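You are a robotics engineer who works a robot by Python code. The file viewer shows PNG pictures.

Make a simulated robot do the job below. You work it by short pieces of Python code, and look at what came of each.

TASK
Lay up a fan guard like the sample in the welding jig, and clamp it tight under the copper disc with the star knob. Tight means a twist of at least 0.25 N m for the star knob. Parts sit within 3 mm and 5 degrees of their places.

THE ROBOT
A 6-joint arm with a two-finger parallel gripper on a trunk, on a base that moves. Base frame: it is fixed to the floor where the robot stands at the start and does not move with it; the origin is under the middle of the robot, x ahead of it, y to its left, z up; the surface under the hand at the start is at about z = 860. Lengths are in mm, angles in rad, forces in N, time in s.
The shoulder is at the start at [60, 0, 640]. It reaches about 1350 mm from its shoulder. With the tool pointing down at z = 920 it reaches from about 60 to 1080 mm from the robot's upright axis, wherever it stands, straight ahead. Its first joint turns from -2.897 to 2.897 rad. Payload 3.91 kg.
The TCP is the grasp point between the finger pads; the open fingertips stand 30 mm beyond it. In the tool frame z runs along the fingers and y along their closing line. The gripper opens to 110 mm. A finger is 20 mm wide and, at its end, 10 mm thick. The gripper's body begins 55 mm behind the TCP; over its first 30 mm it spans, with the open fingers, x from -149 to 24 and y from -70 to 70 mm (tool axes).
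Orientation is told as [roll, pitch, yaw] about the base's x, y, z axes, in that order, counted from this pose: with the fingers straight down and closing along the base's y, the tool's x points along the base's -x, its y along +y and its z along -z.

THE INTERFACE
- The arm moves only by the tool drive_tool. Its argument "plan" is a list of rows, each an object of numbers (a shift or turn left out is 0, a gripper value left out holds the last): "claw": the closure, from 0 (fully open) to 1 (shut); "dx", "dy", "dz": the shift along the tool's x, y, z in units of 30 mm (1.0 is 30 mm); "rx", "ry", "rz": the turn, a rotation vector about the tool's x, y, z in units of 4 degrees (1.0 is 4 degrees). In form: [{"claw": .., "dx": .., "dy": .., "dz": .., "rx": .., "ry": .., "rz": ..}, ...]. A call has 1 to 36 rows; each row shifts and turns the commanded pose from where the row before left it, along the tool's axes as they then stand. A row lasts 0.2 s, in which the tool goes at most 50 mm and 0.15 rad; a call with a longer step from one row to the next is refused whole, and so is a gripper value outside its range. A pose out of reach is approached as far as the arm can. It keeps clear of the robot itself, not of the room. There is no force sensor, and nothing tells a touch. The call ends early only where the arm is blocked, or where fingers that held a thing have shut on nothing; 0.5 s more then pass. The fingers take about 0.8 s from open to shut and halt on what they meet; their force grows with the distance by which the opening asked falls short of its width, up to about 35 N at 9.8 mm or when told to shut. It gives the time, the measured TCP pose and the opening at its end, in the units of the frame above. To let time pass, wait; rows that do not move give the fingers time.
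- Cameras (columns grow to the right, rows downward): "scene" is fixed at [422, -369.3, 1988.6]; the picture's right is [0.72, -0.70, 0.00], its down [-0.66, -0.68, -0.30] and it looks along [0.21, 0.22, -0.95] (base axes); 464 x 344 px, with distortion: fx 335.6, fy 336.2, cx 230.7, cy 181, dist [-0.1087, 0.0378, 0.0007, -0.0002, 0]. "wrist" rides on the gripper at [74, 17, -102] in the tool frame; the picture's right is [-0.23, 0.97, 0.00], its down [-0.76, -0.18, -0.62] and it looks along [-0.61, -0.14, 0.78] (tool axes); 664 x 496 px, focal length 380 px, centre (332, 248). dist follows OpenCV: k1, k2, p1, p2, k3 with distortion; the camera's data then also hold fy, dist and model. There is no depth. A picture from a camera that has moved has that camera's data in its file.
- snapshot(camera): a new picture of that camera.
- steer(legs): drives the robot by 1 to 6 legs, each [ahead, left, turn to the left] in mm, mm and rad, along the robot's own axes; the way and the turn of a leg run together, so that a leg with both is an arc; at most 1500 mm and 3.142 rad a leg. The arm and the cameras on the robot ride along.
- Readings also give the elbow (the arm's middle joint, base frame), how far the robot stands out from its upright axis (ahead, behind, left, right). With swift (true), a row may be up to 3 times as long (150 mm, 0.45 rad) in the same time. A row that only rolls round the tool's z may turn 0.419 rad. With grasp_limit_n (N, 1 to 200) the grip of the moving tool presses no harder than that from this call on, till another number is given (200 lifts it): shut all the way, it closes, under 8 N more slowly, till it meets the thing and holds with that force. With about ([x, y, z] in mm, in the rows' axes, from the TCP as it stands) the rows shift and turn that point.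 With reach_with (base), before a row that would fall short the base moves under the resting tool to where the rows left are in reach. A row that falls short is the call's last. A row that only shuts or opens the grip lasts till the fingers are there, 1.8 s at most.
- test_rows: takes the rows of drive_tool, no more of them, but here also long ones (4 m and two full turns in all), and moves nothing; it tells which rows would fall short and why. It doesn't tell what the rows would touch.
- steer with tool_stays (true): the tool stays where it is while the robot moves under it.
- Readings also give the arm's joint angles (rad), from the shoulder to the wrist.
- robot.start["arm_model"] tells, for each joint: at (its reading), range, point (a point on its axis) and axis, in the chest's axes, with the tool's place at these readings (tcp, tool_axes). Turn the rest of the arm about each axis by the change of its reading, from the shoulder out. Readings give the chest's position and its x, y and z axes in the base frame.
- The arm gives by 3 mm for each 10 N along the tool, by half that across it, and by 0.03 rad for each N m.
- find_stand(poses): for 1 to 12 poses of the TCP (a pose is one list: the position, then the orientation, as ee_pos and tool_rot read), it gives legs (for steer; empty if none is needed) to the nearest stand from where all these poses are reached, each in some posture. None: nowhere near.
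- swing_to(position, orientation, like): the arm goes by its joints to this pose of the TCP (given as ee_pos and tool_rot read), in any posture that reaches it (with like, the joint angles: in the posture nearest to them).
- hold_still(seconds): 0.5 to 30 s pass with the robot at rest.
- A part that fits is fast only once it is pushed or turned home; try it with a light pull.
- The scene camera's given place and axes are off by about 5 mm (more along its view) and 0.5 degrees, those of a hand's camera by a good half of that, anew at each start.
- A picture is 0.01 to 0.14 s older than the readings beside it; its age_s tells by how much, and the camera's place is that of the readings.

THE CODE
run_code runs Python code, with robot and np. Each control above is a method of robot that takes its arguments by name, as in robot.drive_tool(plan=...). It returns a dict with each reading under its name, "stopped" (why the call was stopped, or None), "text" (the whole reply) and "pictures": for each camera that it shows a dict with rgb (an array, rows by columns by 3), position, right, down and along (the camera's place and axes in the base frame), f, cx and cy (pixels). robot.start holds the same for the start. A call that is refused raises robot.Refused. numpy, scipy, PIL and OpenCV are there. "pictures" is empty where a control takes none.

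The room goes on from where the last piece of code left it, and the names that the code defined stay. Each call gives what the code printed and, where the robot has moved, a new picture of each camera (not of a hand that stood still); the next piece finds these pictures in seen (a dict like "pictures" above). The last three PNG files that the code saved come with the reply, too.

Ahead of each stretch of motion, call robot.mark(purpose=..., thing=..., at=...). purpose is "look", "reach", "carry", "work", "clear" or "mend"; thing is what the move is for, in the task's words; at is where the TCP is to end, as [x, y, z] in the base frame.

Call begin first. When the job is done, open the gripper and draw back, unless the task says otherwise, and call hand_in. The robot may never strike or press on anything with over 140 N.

Request:
begin()

```text
The code runs in /workdir/runs/start0.
clock: 0.0
ee_pos: [508.7, -215.4, 1138.8]
tool_rot: [0.001, 0.001, 0.001]
gripper_width: 109.9
joint angles: [0.447, -0.15, 0.0, 1.599, 0.0, 1.693, -0.447]
elbow: [21.9, 17.5, 1232.6]
robot x, y, heading: [1.5, 0.4, 0.001]
stands out: [659.0, 305.0, 305.0, 305.0]
chest position: [61.9, -0.6, 639.8]
chest axes: [[1.0, 0.0, -0.0021], [0.0, 1.0, 0.0006], [0.0021, -0.0006, 1.0]]
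at 0 s; pictures: scene, wrist
```

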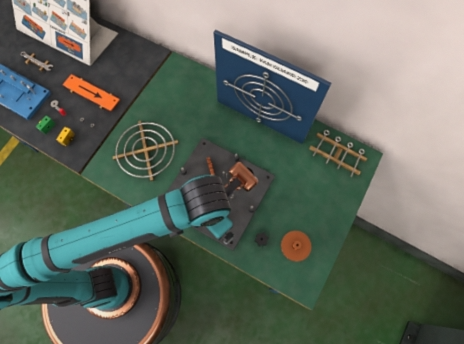

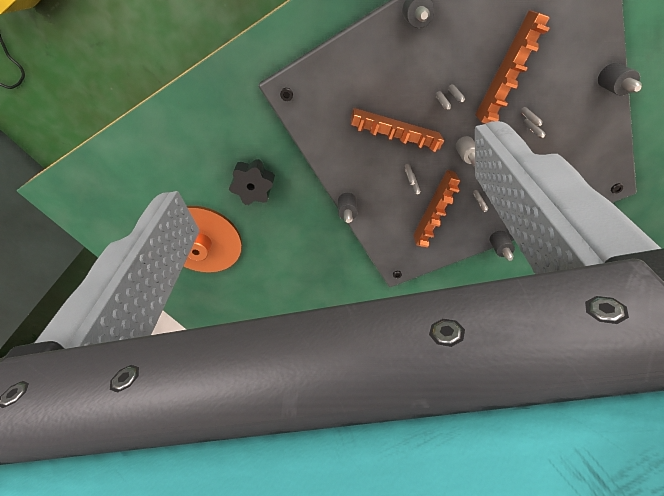

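```python
from PIL import Image
import cv2
s=robot.start
print({k:v for k,v in s.items() if k not in('pictures',)})
for c,p in s['pictures'].items():
    print(c,{k:v for k,v in p.items() if k!='rgb'})
im=s['pictures']['scene']['rgb']
Image.fromarray(im).resize((464*3,344*3),Image.LANCZOS).save('a.png')
Image.fromarray(im[20:190,200:390]).resize((190*7,170*7),Image.LANCZOS).save('b.png')
Image.fromarray(s['pictures']['wrist']['rgb']).resize((664*2,496*2),Image.LANCZOS).save('c.png')
```

```text
{'stopped': None, 'text': 'clock: 0.0\nee_pos: [508.7, -215.4, 1138.8]\ntool_rot: [0.001, 0.001, 0.001]\ngripper_width: 109.9\njoint angles: [0.447, -0.15, 0.0, 1.599, 0.0, 1.693, -0.447]\nelbow: [21.9, 17.5, 1232.6]\nrobot x, y, heading: [1.5, 0.4, 0.001]\nstands out: [659.0, 305.0, 305.0, 305.0]\nchest position: [61.9, -0.6, 639.8]\nchest axes: [[1.0, 0.0, -0.0021], [0.0, 1.0, 0.0006], [0.0021, -0.0006, 1.0]]', 'clock': 0.0, 'ee_pos': [508.7, -215.4, 1138.8], 'tool_rot': [0.001, 0.001, 0.001], 'gripper_width': 109.9, 'joint angles': [0.447, -0.15, 0.0, 1.599, 0.0, 1.693, -0.447], 'elbow': [21.9, 17.5, 1232.6], 'robot x, y, heading': [1.5, 0.4, 0.001], 'stands out': [659.0, 305.0, 305.0, 305.0], 'chest position': [61.9, -0.6, 639.8], 'chest axes': [[1.0, 0.0, -0.0021], [0.0, 1.0, 0.0006], [0.0021, -0.0006, 1.0]], 'arm_model': {'at': [0.4475, -0.1501, 0.0, 1.5982, 0.00052, 1.69245, -0.44733], 'range': [[-2.86234, 2.86234], [-1.46608, 2.05949], [0.0, 0.0], [0.03491, 2.56563], [-2.86234, 2.86234], [-2.00713, 2.00713], [-3.00197, 3.00197]], 'point': [[-1.0, 0.3, -149.3], [-1.4, 0.4, 0.7], [-25.7, 12.0, 176.4], [-41.3, 19.3, 593.6], [110.1, -53.4, 661.3], [442.9, -213.2, 707.7], [443.2, -213.2, 637.7]], 'axis': [[0.0021, -0.0006, -1.0], [0.4326, 0.9016, 0.0004], [0.0, 0.0, 0.0], [0.4326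, 0.9016, 0.0004], [0.8945, -0.4293, 0.1246], [0.4326, 0.9016, 0.0009], [0.0033, -0.0006, -1.0]], 'slides': [False, False, False, False, False, False, False], 'tcp': [443.6, -213.3, 502.7], 'tool_axes': [[-1.0, 0.0, -0.0033], [0.0, 1.0, -0.0006], [0.0033, -0.0006, -1.0]]}}
scene {'position': array([ 422. , -369.3, 1988.6]), 'right': array([ 0.7179, -0.6961,  0.    ]), 'down': array([-0.6632, -0.684 , -0.3039]), 'along': array([ 0.2115,  0.2182, -0.9527]), 'f': 335.6, 'cx': 230.7, 'cy': 181.0, 'fy': 336.2, 'dist': array([-0.1087,  0.0378,  0.0007, -0.0002,  0.    ]), 'model': 'radial', 'age_s': 0.043}
wrist {'position': array([ 434.4, -196.7, 1242.3]), 'right': array([0.2266, 0.974 , 0.0015]), 'down': array([ 0.763 , -0.1785,  0.6213]), 'along': array([ 0.6053, -0.1396, -0.7836]), 'f': 380.4, 'cx': 332.0, 'cy': 248.0, 'age_s': 0.05}
at 0 s; pictures: a.png, b.png, c.png
```

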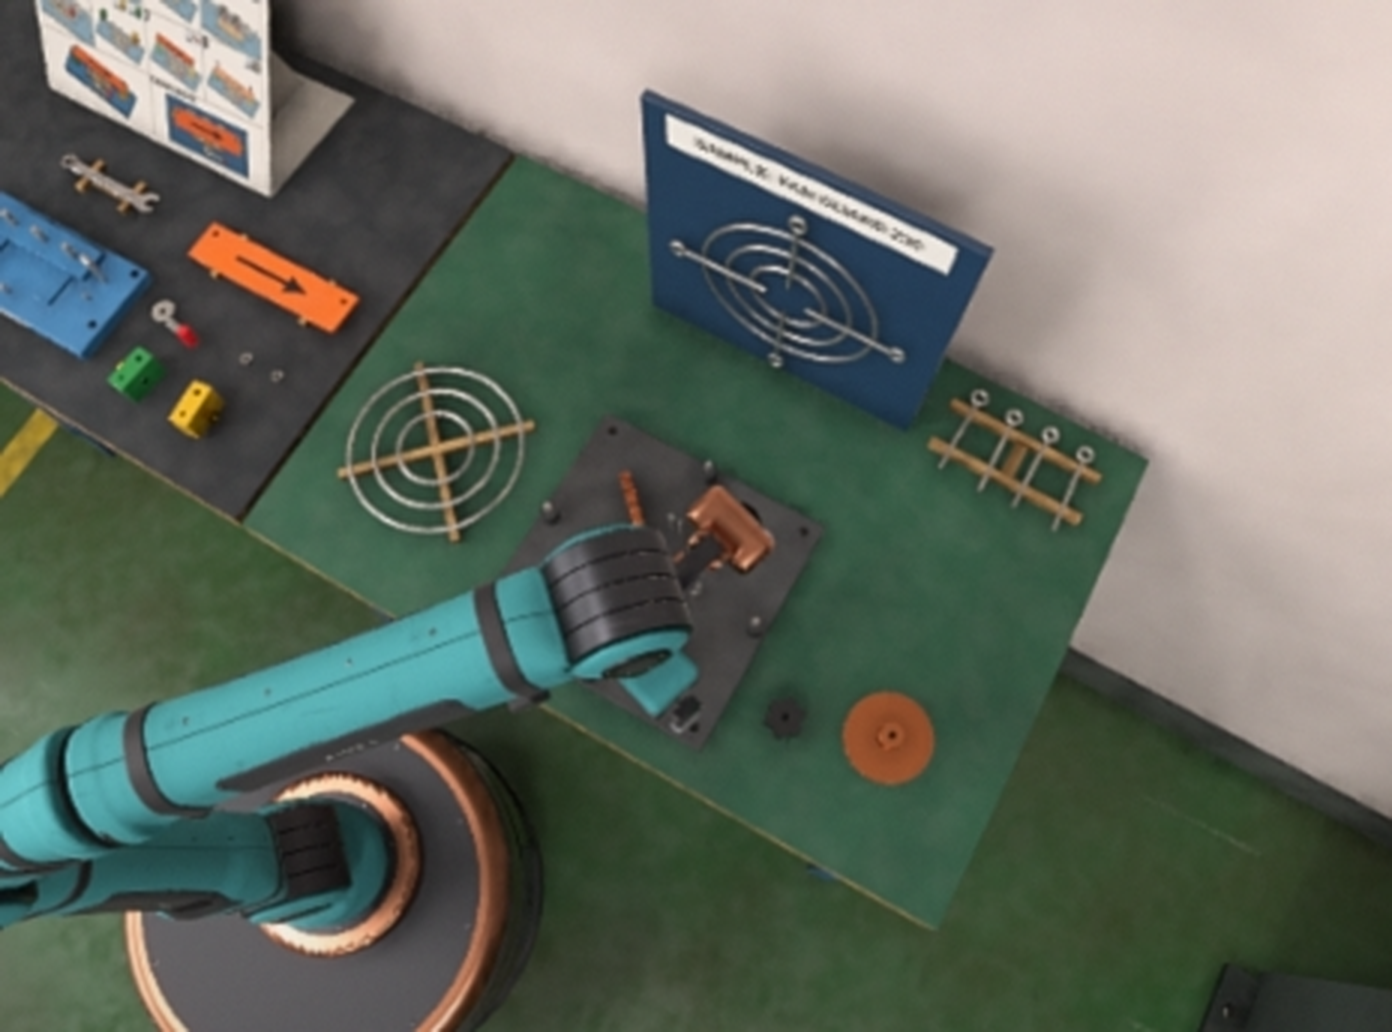

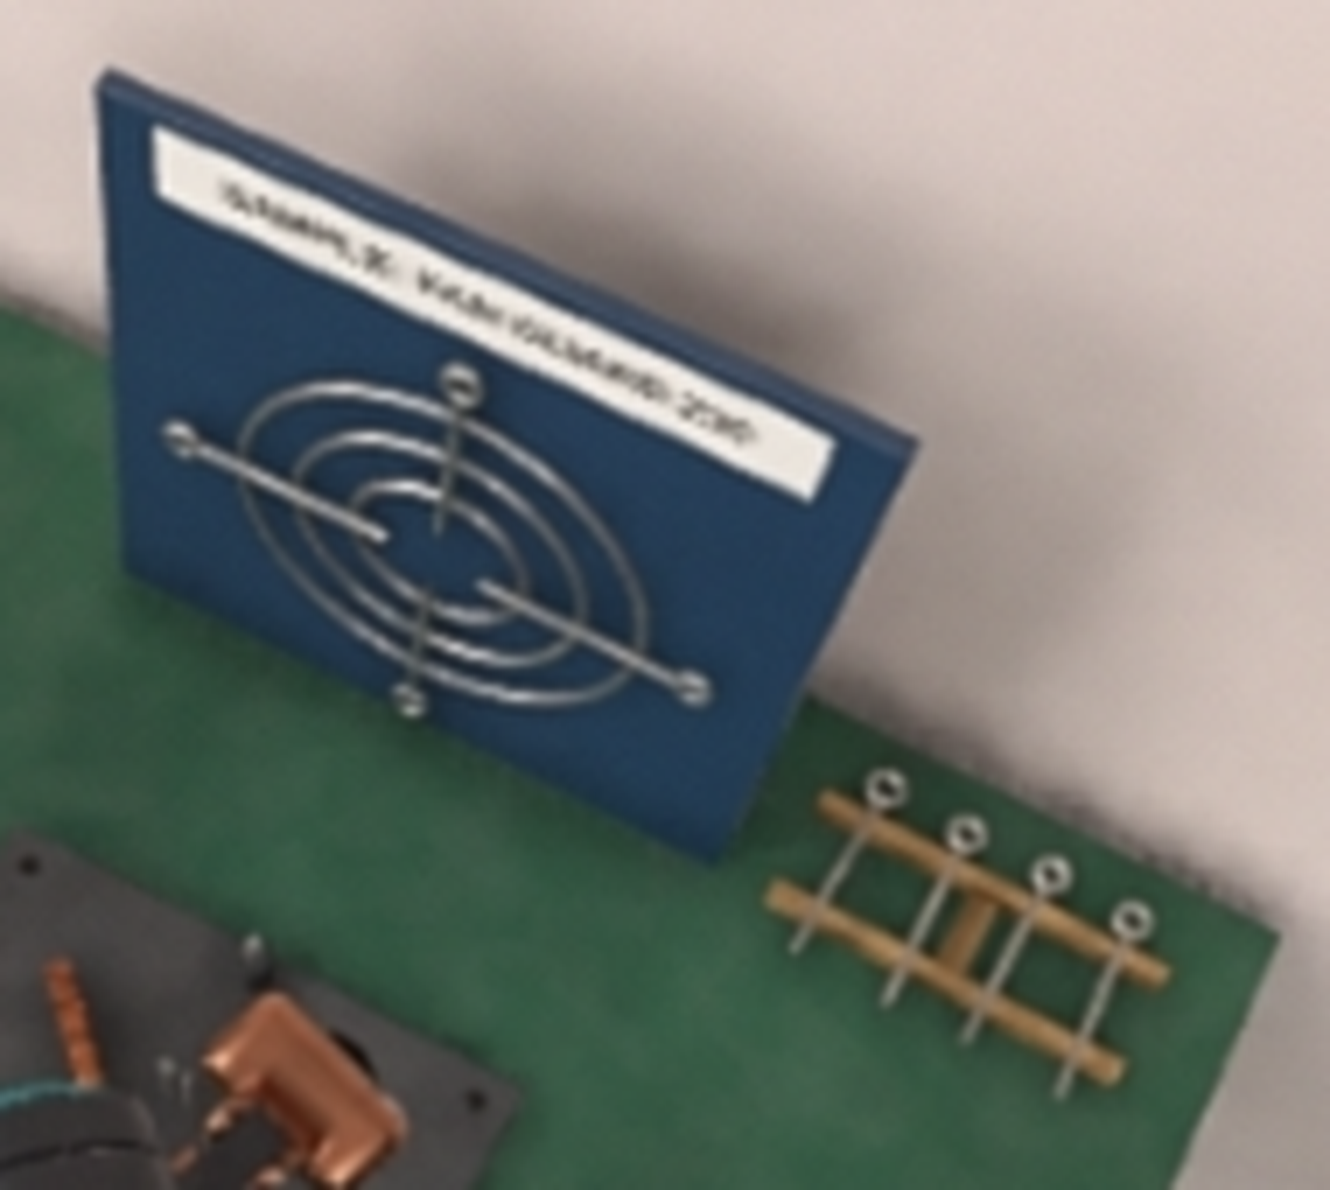

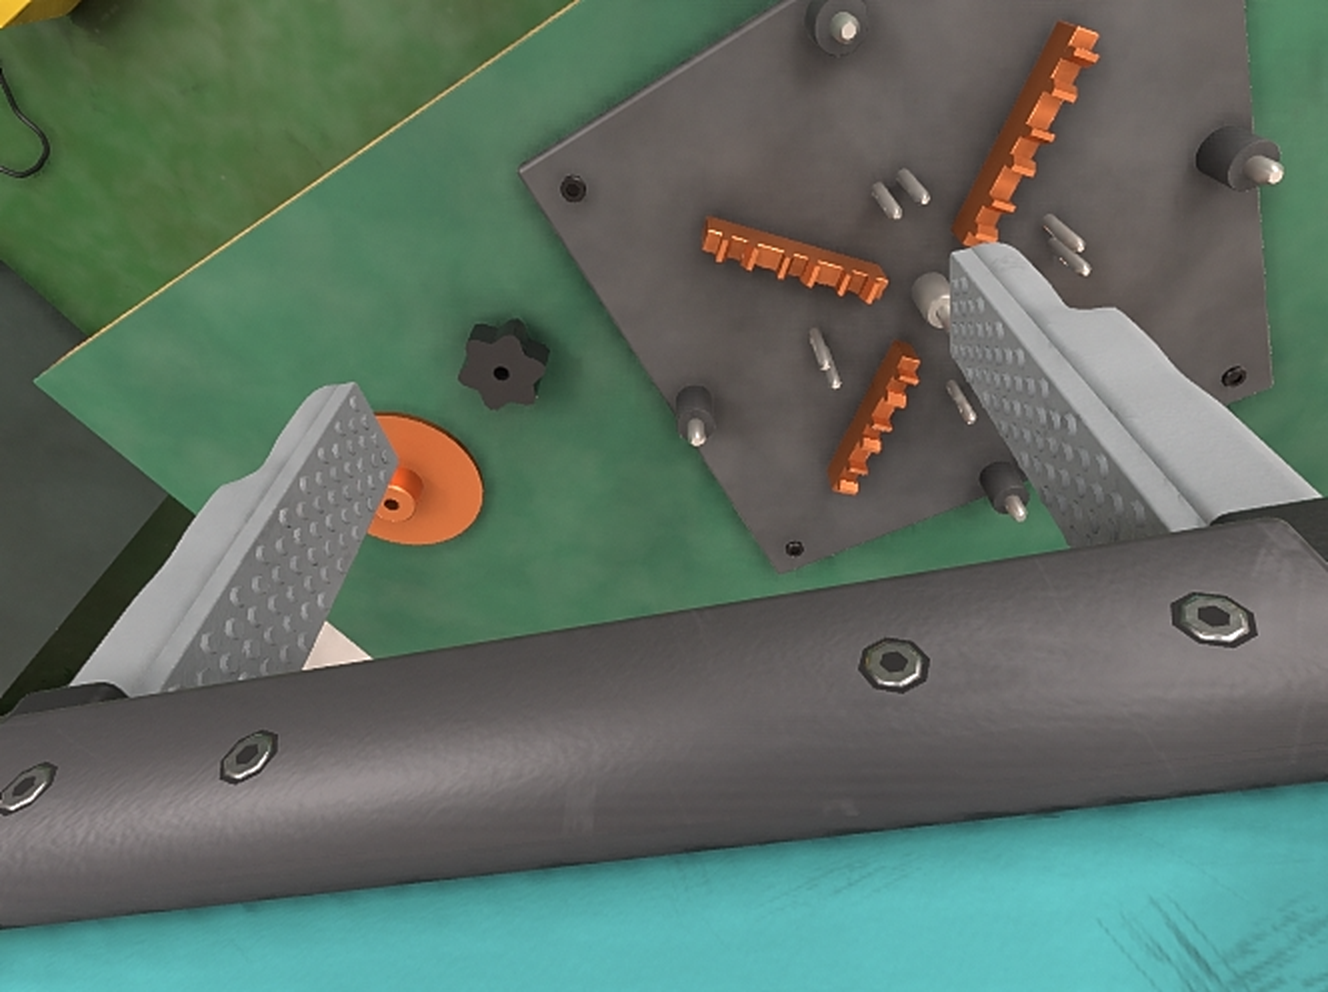

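```python
from scipy.spatial.transform import Rotation as Rot
from scipy.optimize import least_squares
np.set_printoptions(precision=2,suppress=True,linewidth=150)
def Kof(p):
    return np.array([[p['f'],0,p['cx']],[0,p.get('fy',p['f']),p['cy']],[0,0,1.]])
def Rof(p):
    M=np.array([p['right'],p['down'],p['along']],float)
    u,_,v=np.linalg.svd(M); return u@v
def proj(p,X):
    X=np.asarray(X,float); sh=X.shape[:-1]
    c=(X.reshape(-1,3)-np.array(p['position']))@Rof(p).T
    x=c[:,0]/c[:,2]; y=c[:,1]/c[:,2]
    if 'dist' in p and p['dist'] is not None:
        k1,k2,p1,p2,k3=p['dist']; r2=x*x+y*y; k=1+k1*r2+k2*r2**2+k3*r2**3
        x,y=x*k+2*p1*x*y+p2*(r2+2*x*x), y*k+p1*(r2+2*y*y)+2*p2*x*y
    return np.stack([p['f']*x+p['cx'],p.get('fy',p['f'])*y+p['cy']],-1).reshape(sh+(2,))
def ray(p,uv):
    uv=np.asarray(uv,float).reshape(-1,1,2)
    n=cv2.undistortPoints(uv,Kof(p),np.array(p['dist'],float) if p.get('dist') is not None else None).reshape(-1,2)
    d=np.c_[n,np.ones(len(n))]@Rof(p)
    return d/np.linalg.norm(d,axis=1,keepdims=True)
def onz(p,uv,z):
    d=ray(p,uv); o=np.array(p['position'])
    return np.squeeze(o+d*((z-o[2])/d[:,2])[:,None])
def tri(obs):
    A=np.zeros((3,3));b=np.zeros(3)
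    for p,uv in obs:
        d=ray(p,uv)[0];M=np.eye(3)-np.outer(d,d);A+=M;b+=M@np.array(p['position'])
    X=np.linalg.solve(A,b)
    return X,[np.round(proj(p,X)-uv,1) for p,uv in obs]
def topview(p,cx,cy,z,half,sc,fn=None,grid=20):
    n=int(2*half*sc)
    jj,ii=np.meshgrid(np.arange(n),np.arange(n))
    X=np.stack([cx+half-ii/sc,cy+half-jj/sc,np.full(ii.shape,float(z))],-1)
    uv=proj(p,X).astype(np.float32)
    im=cv2.remap(p['rgb'],uv[...,0],uv[...,1],cv2.INTER_CUBIC)
    if grid:
        for x in np.arange(np.ceil((cx-half)/grid)*grid,cx+half,grid):
            i=int((cx+half-x)*sc); cv2.line(im,(0,i),(12,i),(255,255,0),1); cv2.putText(im,str(int(x)),(14,i+4),0,0.4,(255,255,0),1)
        for y in np.arange(np.ceil((cy-half)/grid)*grid,cy+half,grid):
            j=int((cy+half-y)*sc); cv2.line(im,(j,0),(j,12),(255,255,0),1); cv2.putText(im,str(int(y)),(j-18,24),0,0.4,(255,255,0),1)
    if fn: Image.fromarray(im).save(fn)
    return im
def crop(p,x0,y0,x1,y1,sc,fn,pts=None,step=None):
    im=p['rgb'] if isinstance(p,dict) else p
    M=np.array([[sc,0,-x0*sc],[0,sc,-y0*sc]],float)
    o=cv2.warpAffine(im,M,(int((x1-x0)*sc),int((y1-y0)*sc)),flags=cv2.INTER_CUBIC)
    step=step or (10 if sc>=5 else 20 if sc>=2.5 else 50)
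    for x in range(int(np.ceil(x0/step)*step),int(x1),step):
        j=int((x-x0)*sc); cv2.line(o,(j,0),(j,10),(255,255,0),1); cv2.putText(o,str(x),(j-12,22),0,0.4,(255,255,0),1)
    for y in range(int(np.ceil(y0/step)*step),int(y1),step):
        i=int((y-y0)*sc); cv2.line(o,(0,i),(10,i),(255,255,0),1); cv2.putText(o,str(y),(12,i+4),0,0.4,(255,255,0),1)
    if pts is not None:
        for u,v in np.asarray(pts).reshape(-1,2):
            if np.isfinite(u) and abs(u)<1e4 and abs(v)<1e4: cv2.circle(o,(int(round((u-x0)*sc)),int(round((v-y0)*sc))),1,(255,0,255),-1)
    Image.fromarray(o).save(fn)
S0=s['pictures']['scene'];W0=s['pictures']['wrist']
topview(S0,650,-230,870,480,1.3,'a.png',50)
topview(W0,570,-200,885,200,3,'b.png')
crop(W0,330,0,664,300,4,'c.png')
```

```text
at 0 s; pictures: a.png, b.png, c.png
```

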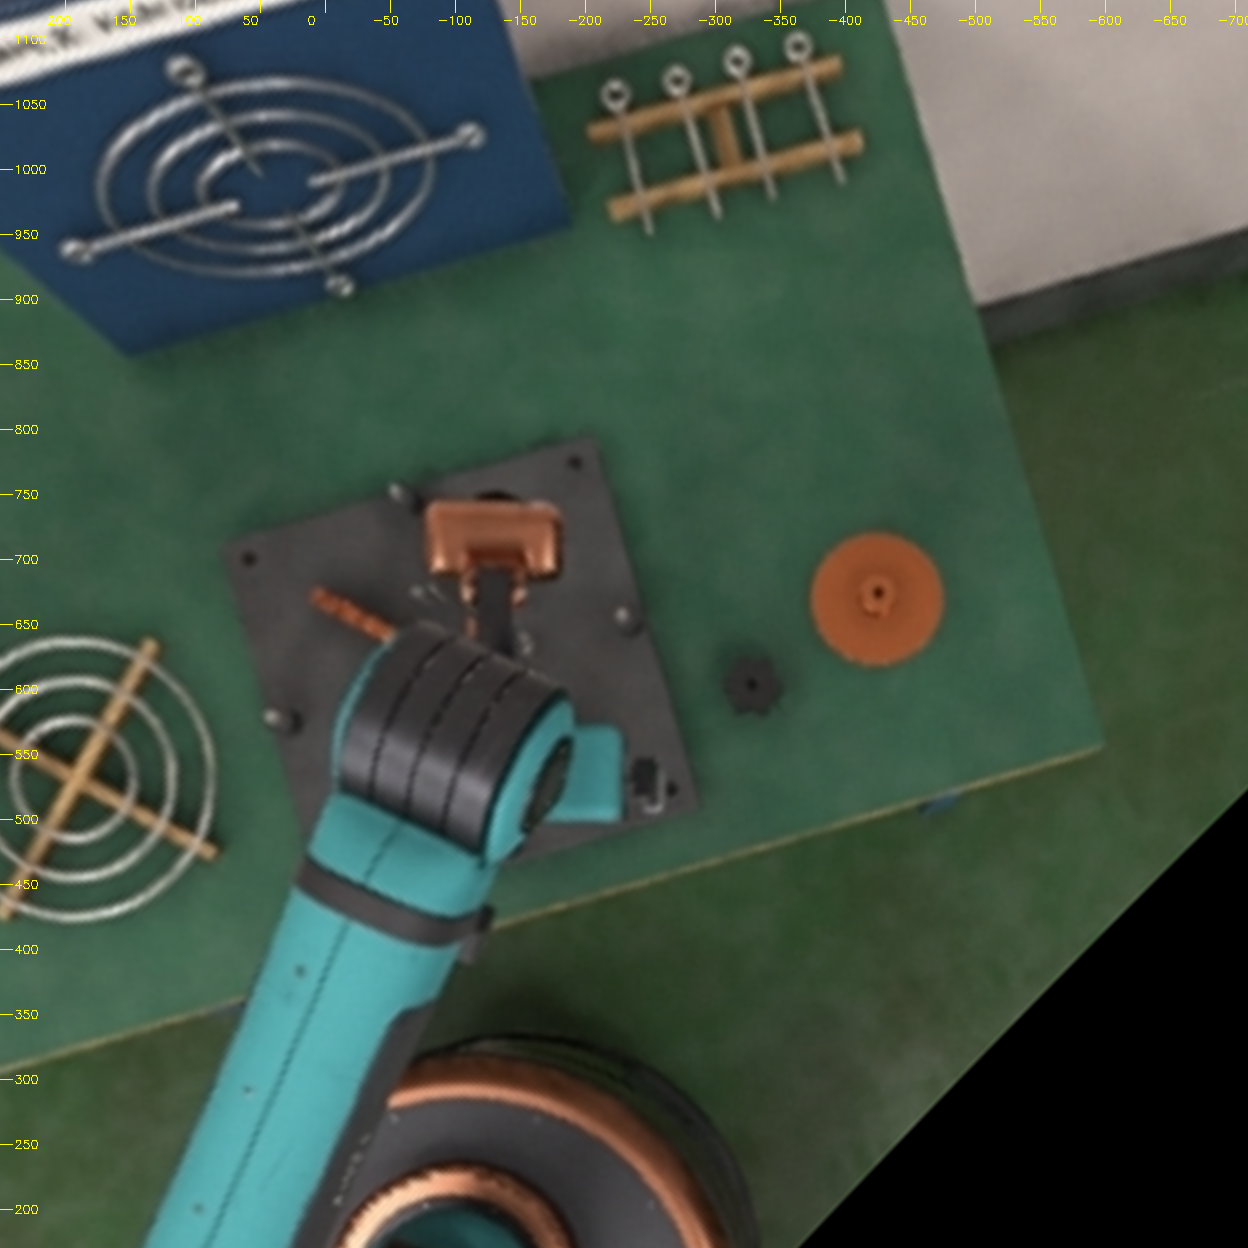

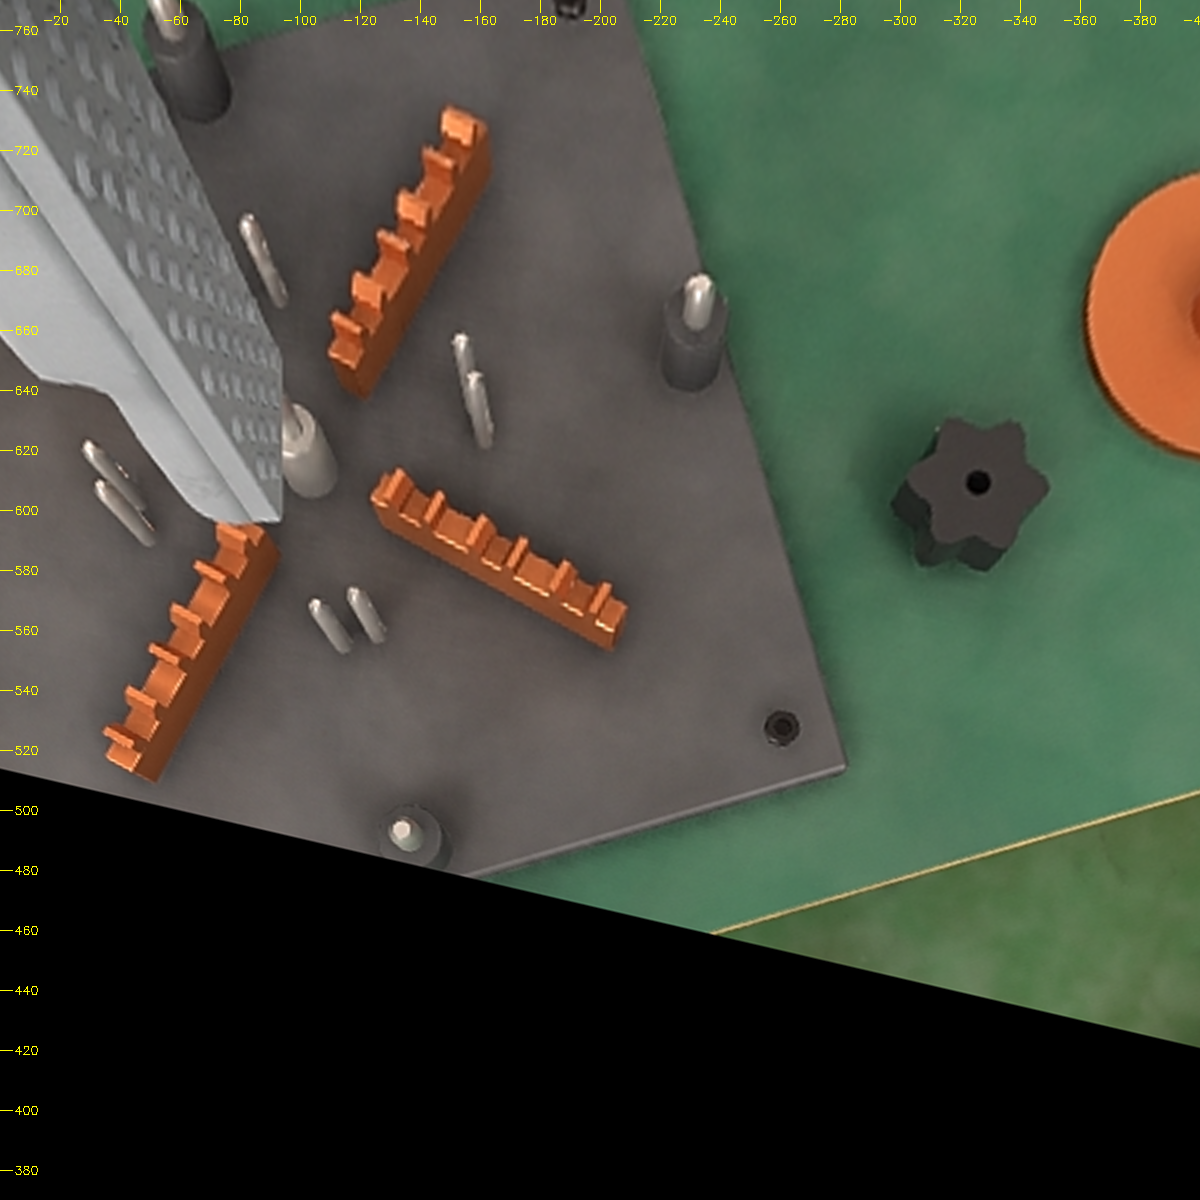

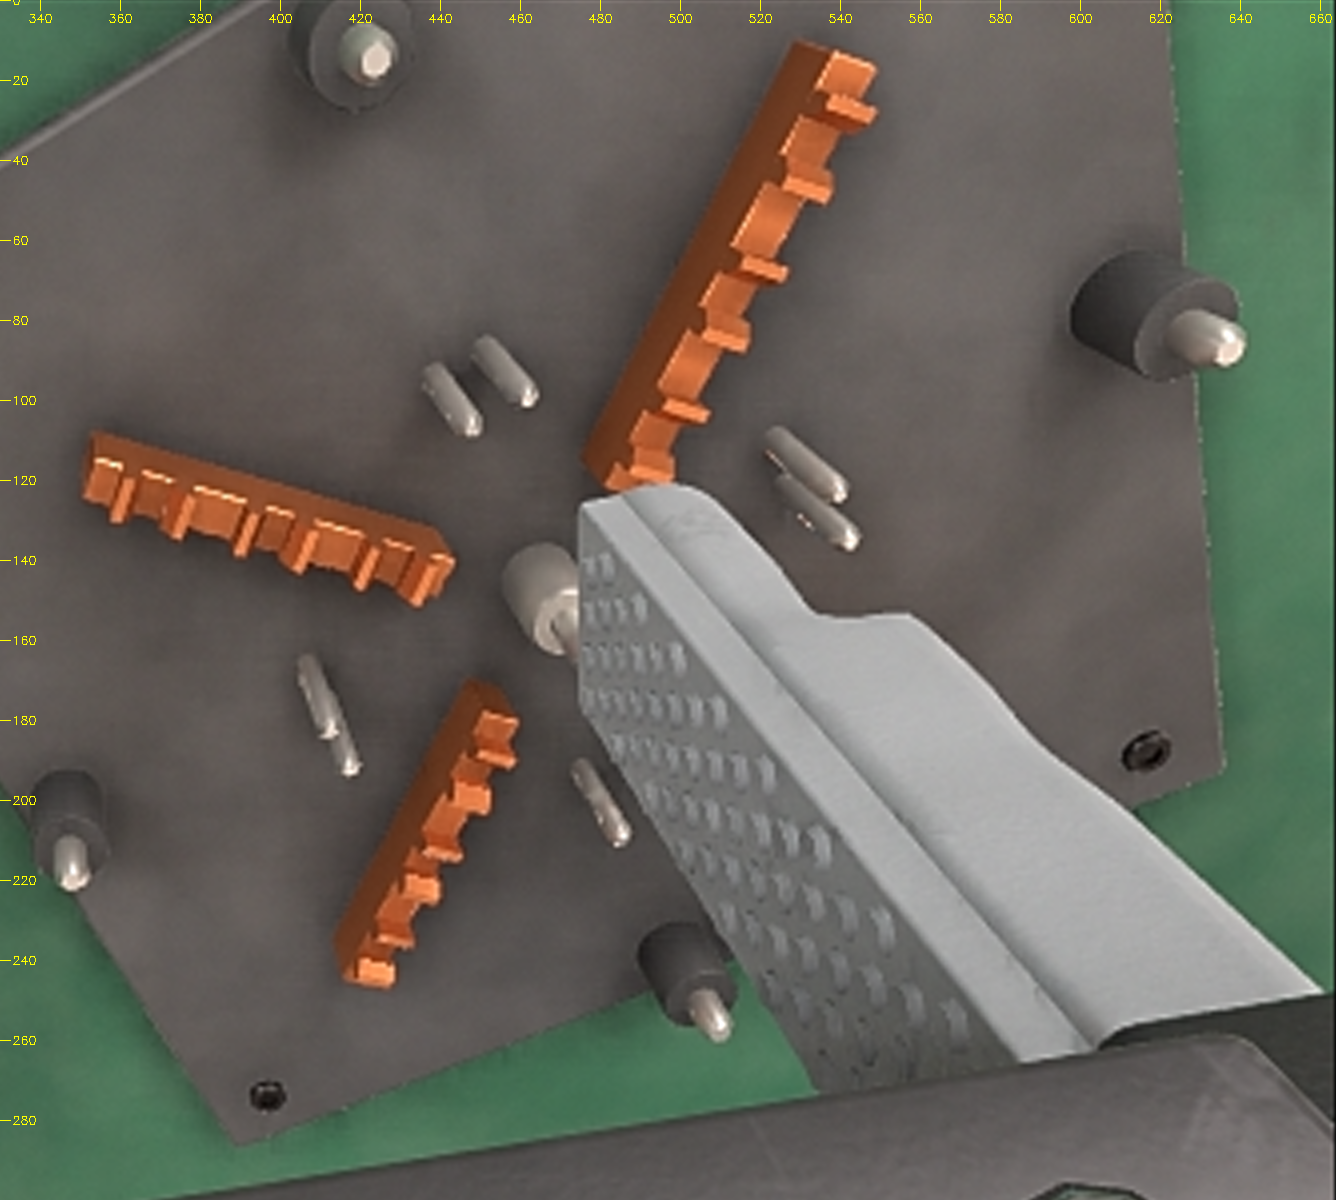

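```python
TA=np.radians(15.5);U=np.array([np.cos(TA),np.sin(TA),0]);V=np.array([-np.sin(TA),np.cos(TA),0]);Z=np.array([0,0,1.])
def uvz(X): X=np.asarray(X);return np.stack([X@U,X@V,X[...,2]],-1)
f=lambda j,i:(200+(j+.5)/7-.5,20+(i+.5)/7-.5)
print('board bottom',uvz(onz(S0,[f(122,572),f(716,862)],860)))
for z in (1120,1150,1180,1210): print(z,uvz(onz(S0,[f(97,88),f(908,460),f(919,442)],z)).ravel())
g=lambda j,i:((j+.5)/3-.5,(i+.5)/3-.5)
print('table',uvz(onz(S0,[g(1147,462),g(935,928),g(245,520),g(515,158)],860)))
print('floor/skirting',uvz(onz(S0,[g(1070,675),g(1385,850)],0)),uvz(onz(S0,[g(1075,648),g(1388,822)],100)))
crop(S0,100,105,195,195,12,'a.png')
crop(S0,295,115,385,190,13,'b.png')
crop(S0,160,130,330,275,7,'c.png')
```

```text
board bottom [[ 869.01  -78.59  860.  ]
 [ 878.89 -438.07  860.  ]]
1120 [ 955.39  -24.1  1120.    962.95 -433.11 1120.    974.   -433.47 1120.  ]
1150 [ 933.03  -39.45 1150.    940.33 -434.34 1150.    951.   -434.68 1150.  ]
1180 [ 910.67  -54.81 1180.    917.71 -435.57 1180.    927.99 -435.9  1180.  ]
1210 [ 888.31  -70.16 1210.    895.09 -436.79 1210.    904.99 -437.11 1210.  ]
table [[ 994.18 -716.87  860.  ]
 [ 378.4  -727.16  860.  ]
 [ 370.48  197.04  860.  ]
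 [ 973.35  204.39  860.  ]]
floor/skirting [[ 1001.49  -945.93     0.  ]
 [ 1001.86 -1655.78     0.  ]] [[ 1019.92  -908.78   100.  ]
 [ 1019.04 -1583.86   100.  ]]
at 0 s; pictures: a.png, b.png, c.png
```

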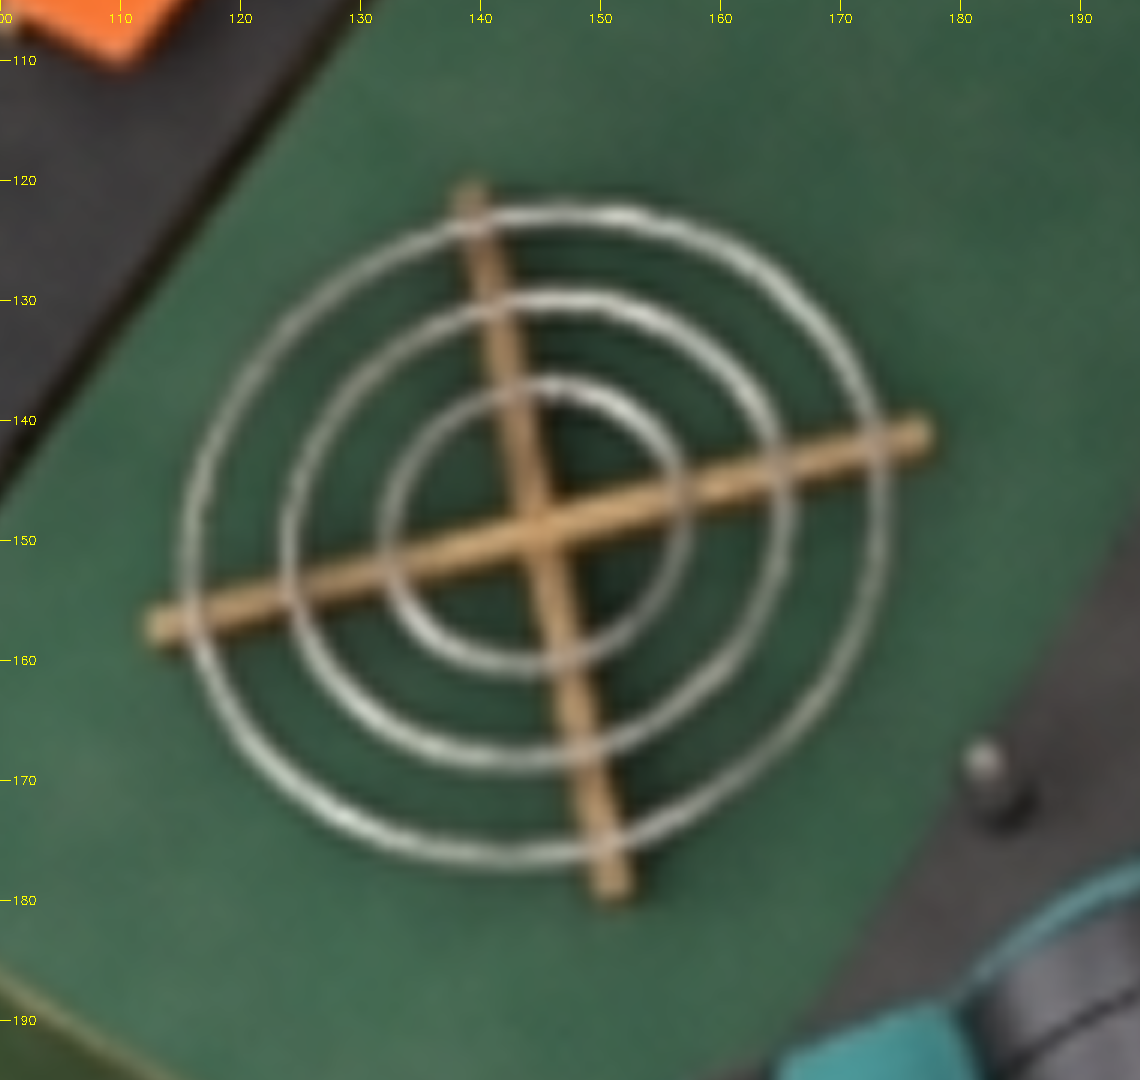

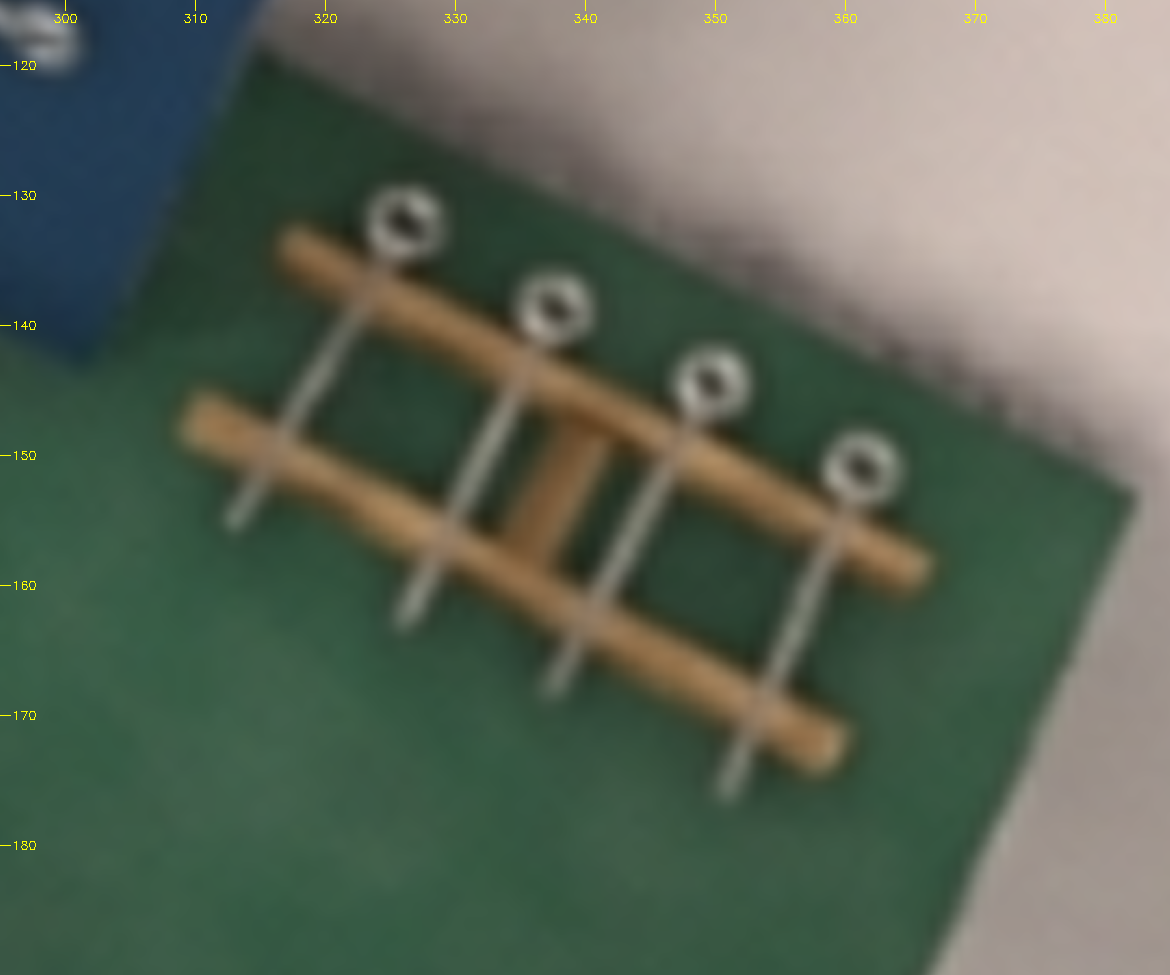

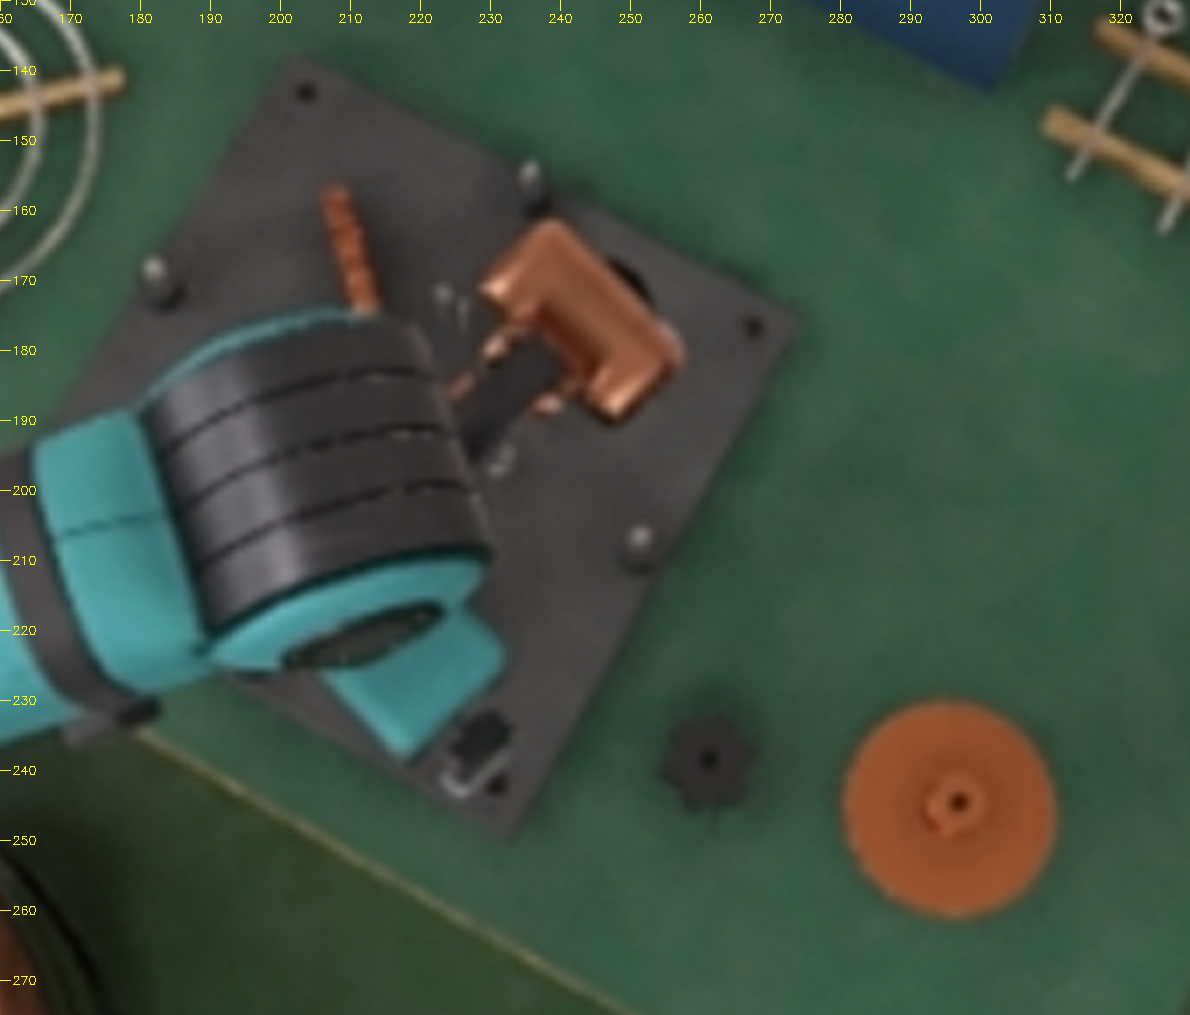

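```python
R0=np.diag([-1.,1,-1])
def Rt(rpy): return Rot.from_euler('xyz',rpy).as_matrix()@R0
def rpy_of(R): return Rot.from_matrix(R@R0).as_euler('xyz')
def Ryaw(deg): return Rt([0,0,np.radians(deg)])
LOG=[]
def rec(r,name=None):
    d=dict(p=np.array(r['ee_pos']),R=Rt(r['tool_rot']),w=r['gripper_width'],q=np.array(r['joint angles']),pics=r.get('pictures',{}),name=name,r=r)
    LOG.append(d)
    print(len(LOG)-1,name,'stopped',r['stopped'],'p',d['p'],'rpy',np.degrees(r['tool_rot']),'w',d['w'],'q',r['joint angles'],'t',r['clock'])
    if 'wrist' in d['pics']:
        w=d['pics']['wrist'];print('  cam in tool',d['R'].T@(w['position']-d['p']),np.round((Rof(w)@d['R']).ravel(),4).tolist())
    return d
rec(s,'start')
robot.mark(purpose='reach',thing='rings and spokes of the fan guard',at=[554,-310,1139])
r=robot.steer(legs=[[45,-95,0]]);rec(r,'steer');print(r['text'])
```

```text
0 start stopped None p [ 508.7 -215.4 1138.8] rpy [0.06 0.06 0.06] w 109.9 q [0.447, -0.15, 0.0, 1.599, 0.0, 1.693, -0.447] t 0.0
  cam in tool [  74.38   18.88 -103.41] [-0.2276, 0.9738, -0.0008, -0.7622, -0.1786, -0.6222, -0.606, -0.141, 0.7829]
1 steer stopped None p [ 550.9 -312.7 1139.7] rpy [ 0.06  0.06 -0.23] w 109.9 q [0.447, -0.15, 0.0, 1.597, 0.0, 1.695, -0.447] t 1.5
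clock: 1.5
ee_pos: [550.9, -312.7, 1139.7]
tool_rot: [0.001, 0.001, -0.004]
gripper_width: 109.9
joint angles: [0.447, -0.15, 0.0, 1.597, 0.0, 1.695, -0.447]
elbow: [69.4, -78.5, 1233.3]
robot x, y, heading: [39.9, -95.9, -0.003]
stands out: [660.0, 305.0, 305.0, 305.0]
chest position: [105.5, -97.2, 639.1]
chest axes: [[1.0, -0.003, -0.0022], [0.003, 1.0, 0.0007], [0.0022, -0.0007, 1.0]]
at 1 s; pictures: scene, wrist
```

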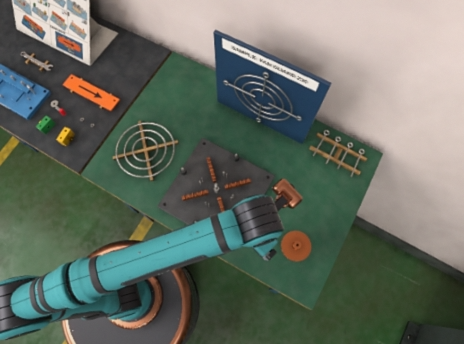

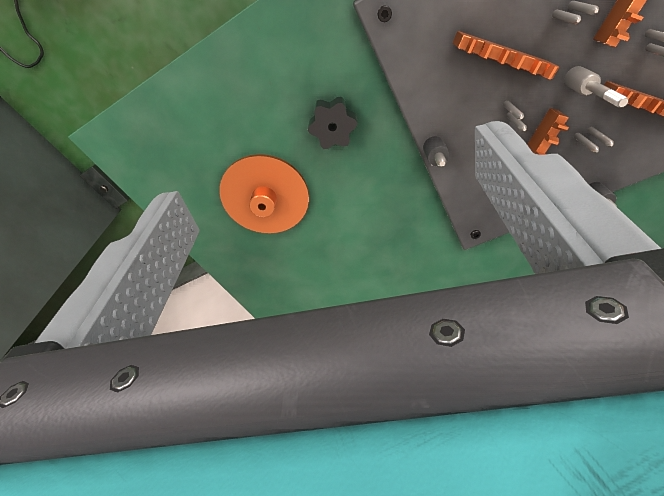

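```python
S1=seen['scene'];W1=seen['wrist']
print({k:v for k,v in W1.items() if k!='rgb'})
d=LOG[-1];print(d['R'].T@(W1['position']-d['p']))
r=robot.snapshot(camera='wrist');print(r['text']);print({k:v for k,v in r['pictures']['wrist'].items() if k!='rgb'}, r.keys())
crop(W1,400,0,664,200,5,'a.png')
crop(S1,150,125,330,275,7,'b.png')
crop(W1,200,80,400,250,6,'c.png')
```

```text
{'position': array([ 478.2, -294.2, 1241.9]), 'right': array([ 0.23,  0.97, -0.  ]), 'down': array([ 0.76, -0.18,  0.62]), 'along': array([ 0.6 , -0.14, -0.78]), 'f': 380.4, 'cx': 332.0, 'cy': 248.0, 'age_s': 0.036}
[  72.88   18.31 -102.11]
taken
{'position': array([ 478.2, -294.2, 1241.9]), 'right': array([ 0.23,  0.97, -0.  ]), 'down': array([ 0.76, -0.18,  0.62]), 'along': array([ 0.6 , -0.14, -0.78]), 'f': 380.4, 'cx': 332.0, 'cy': 248.0, 'age_s': 0.036} dict_keys(['stopped', 'text', 'taken', 'pictures'])
at 1 s; pictures: a.png, b.png, c.png
```

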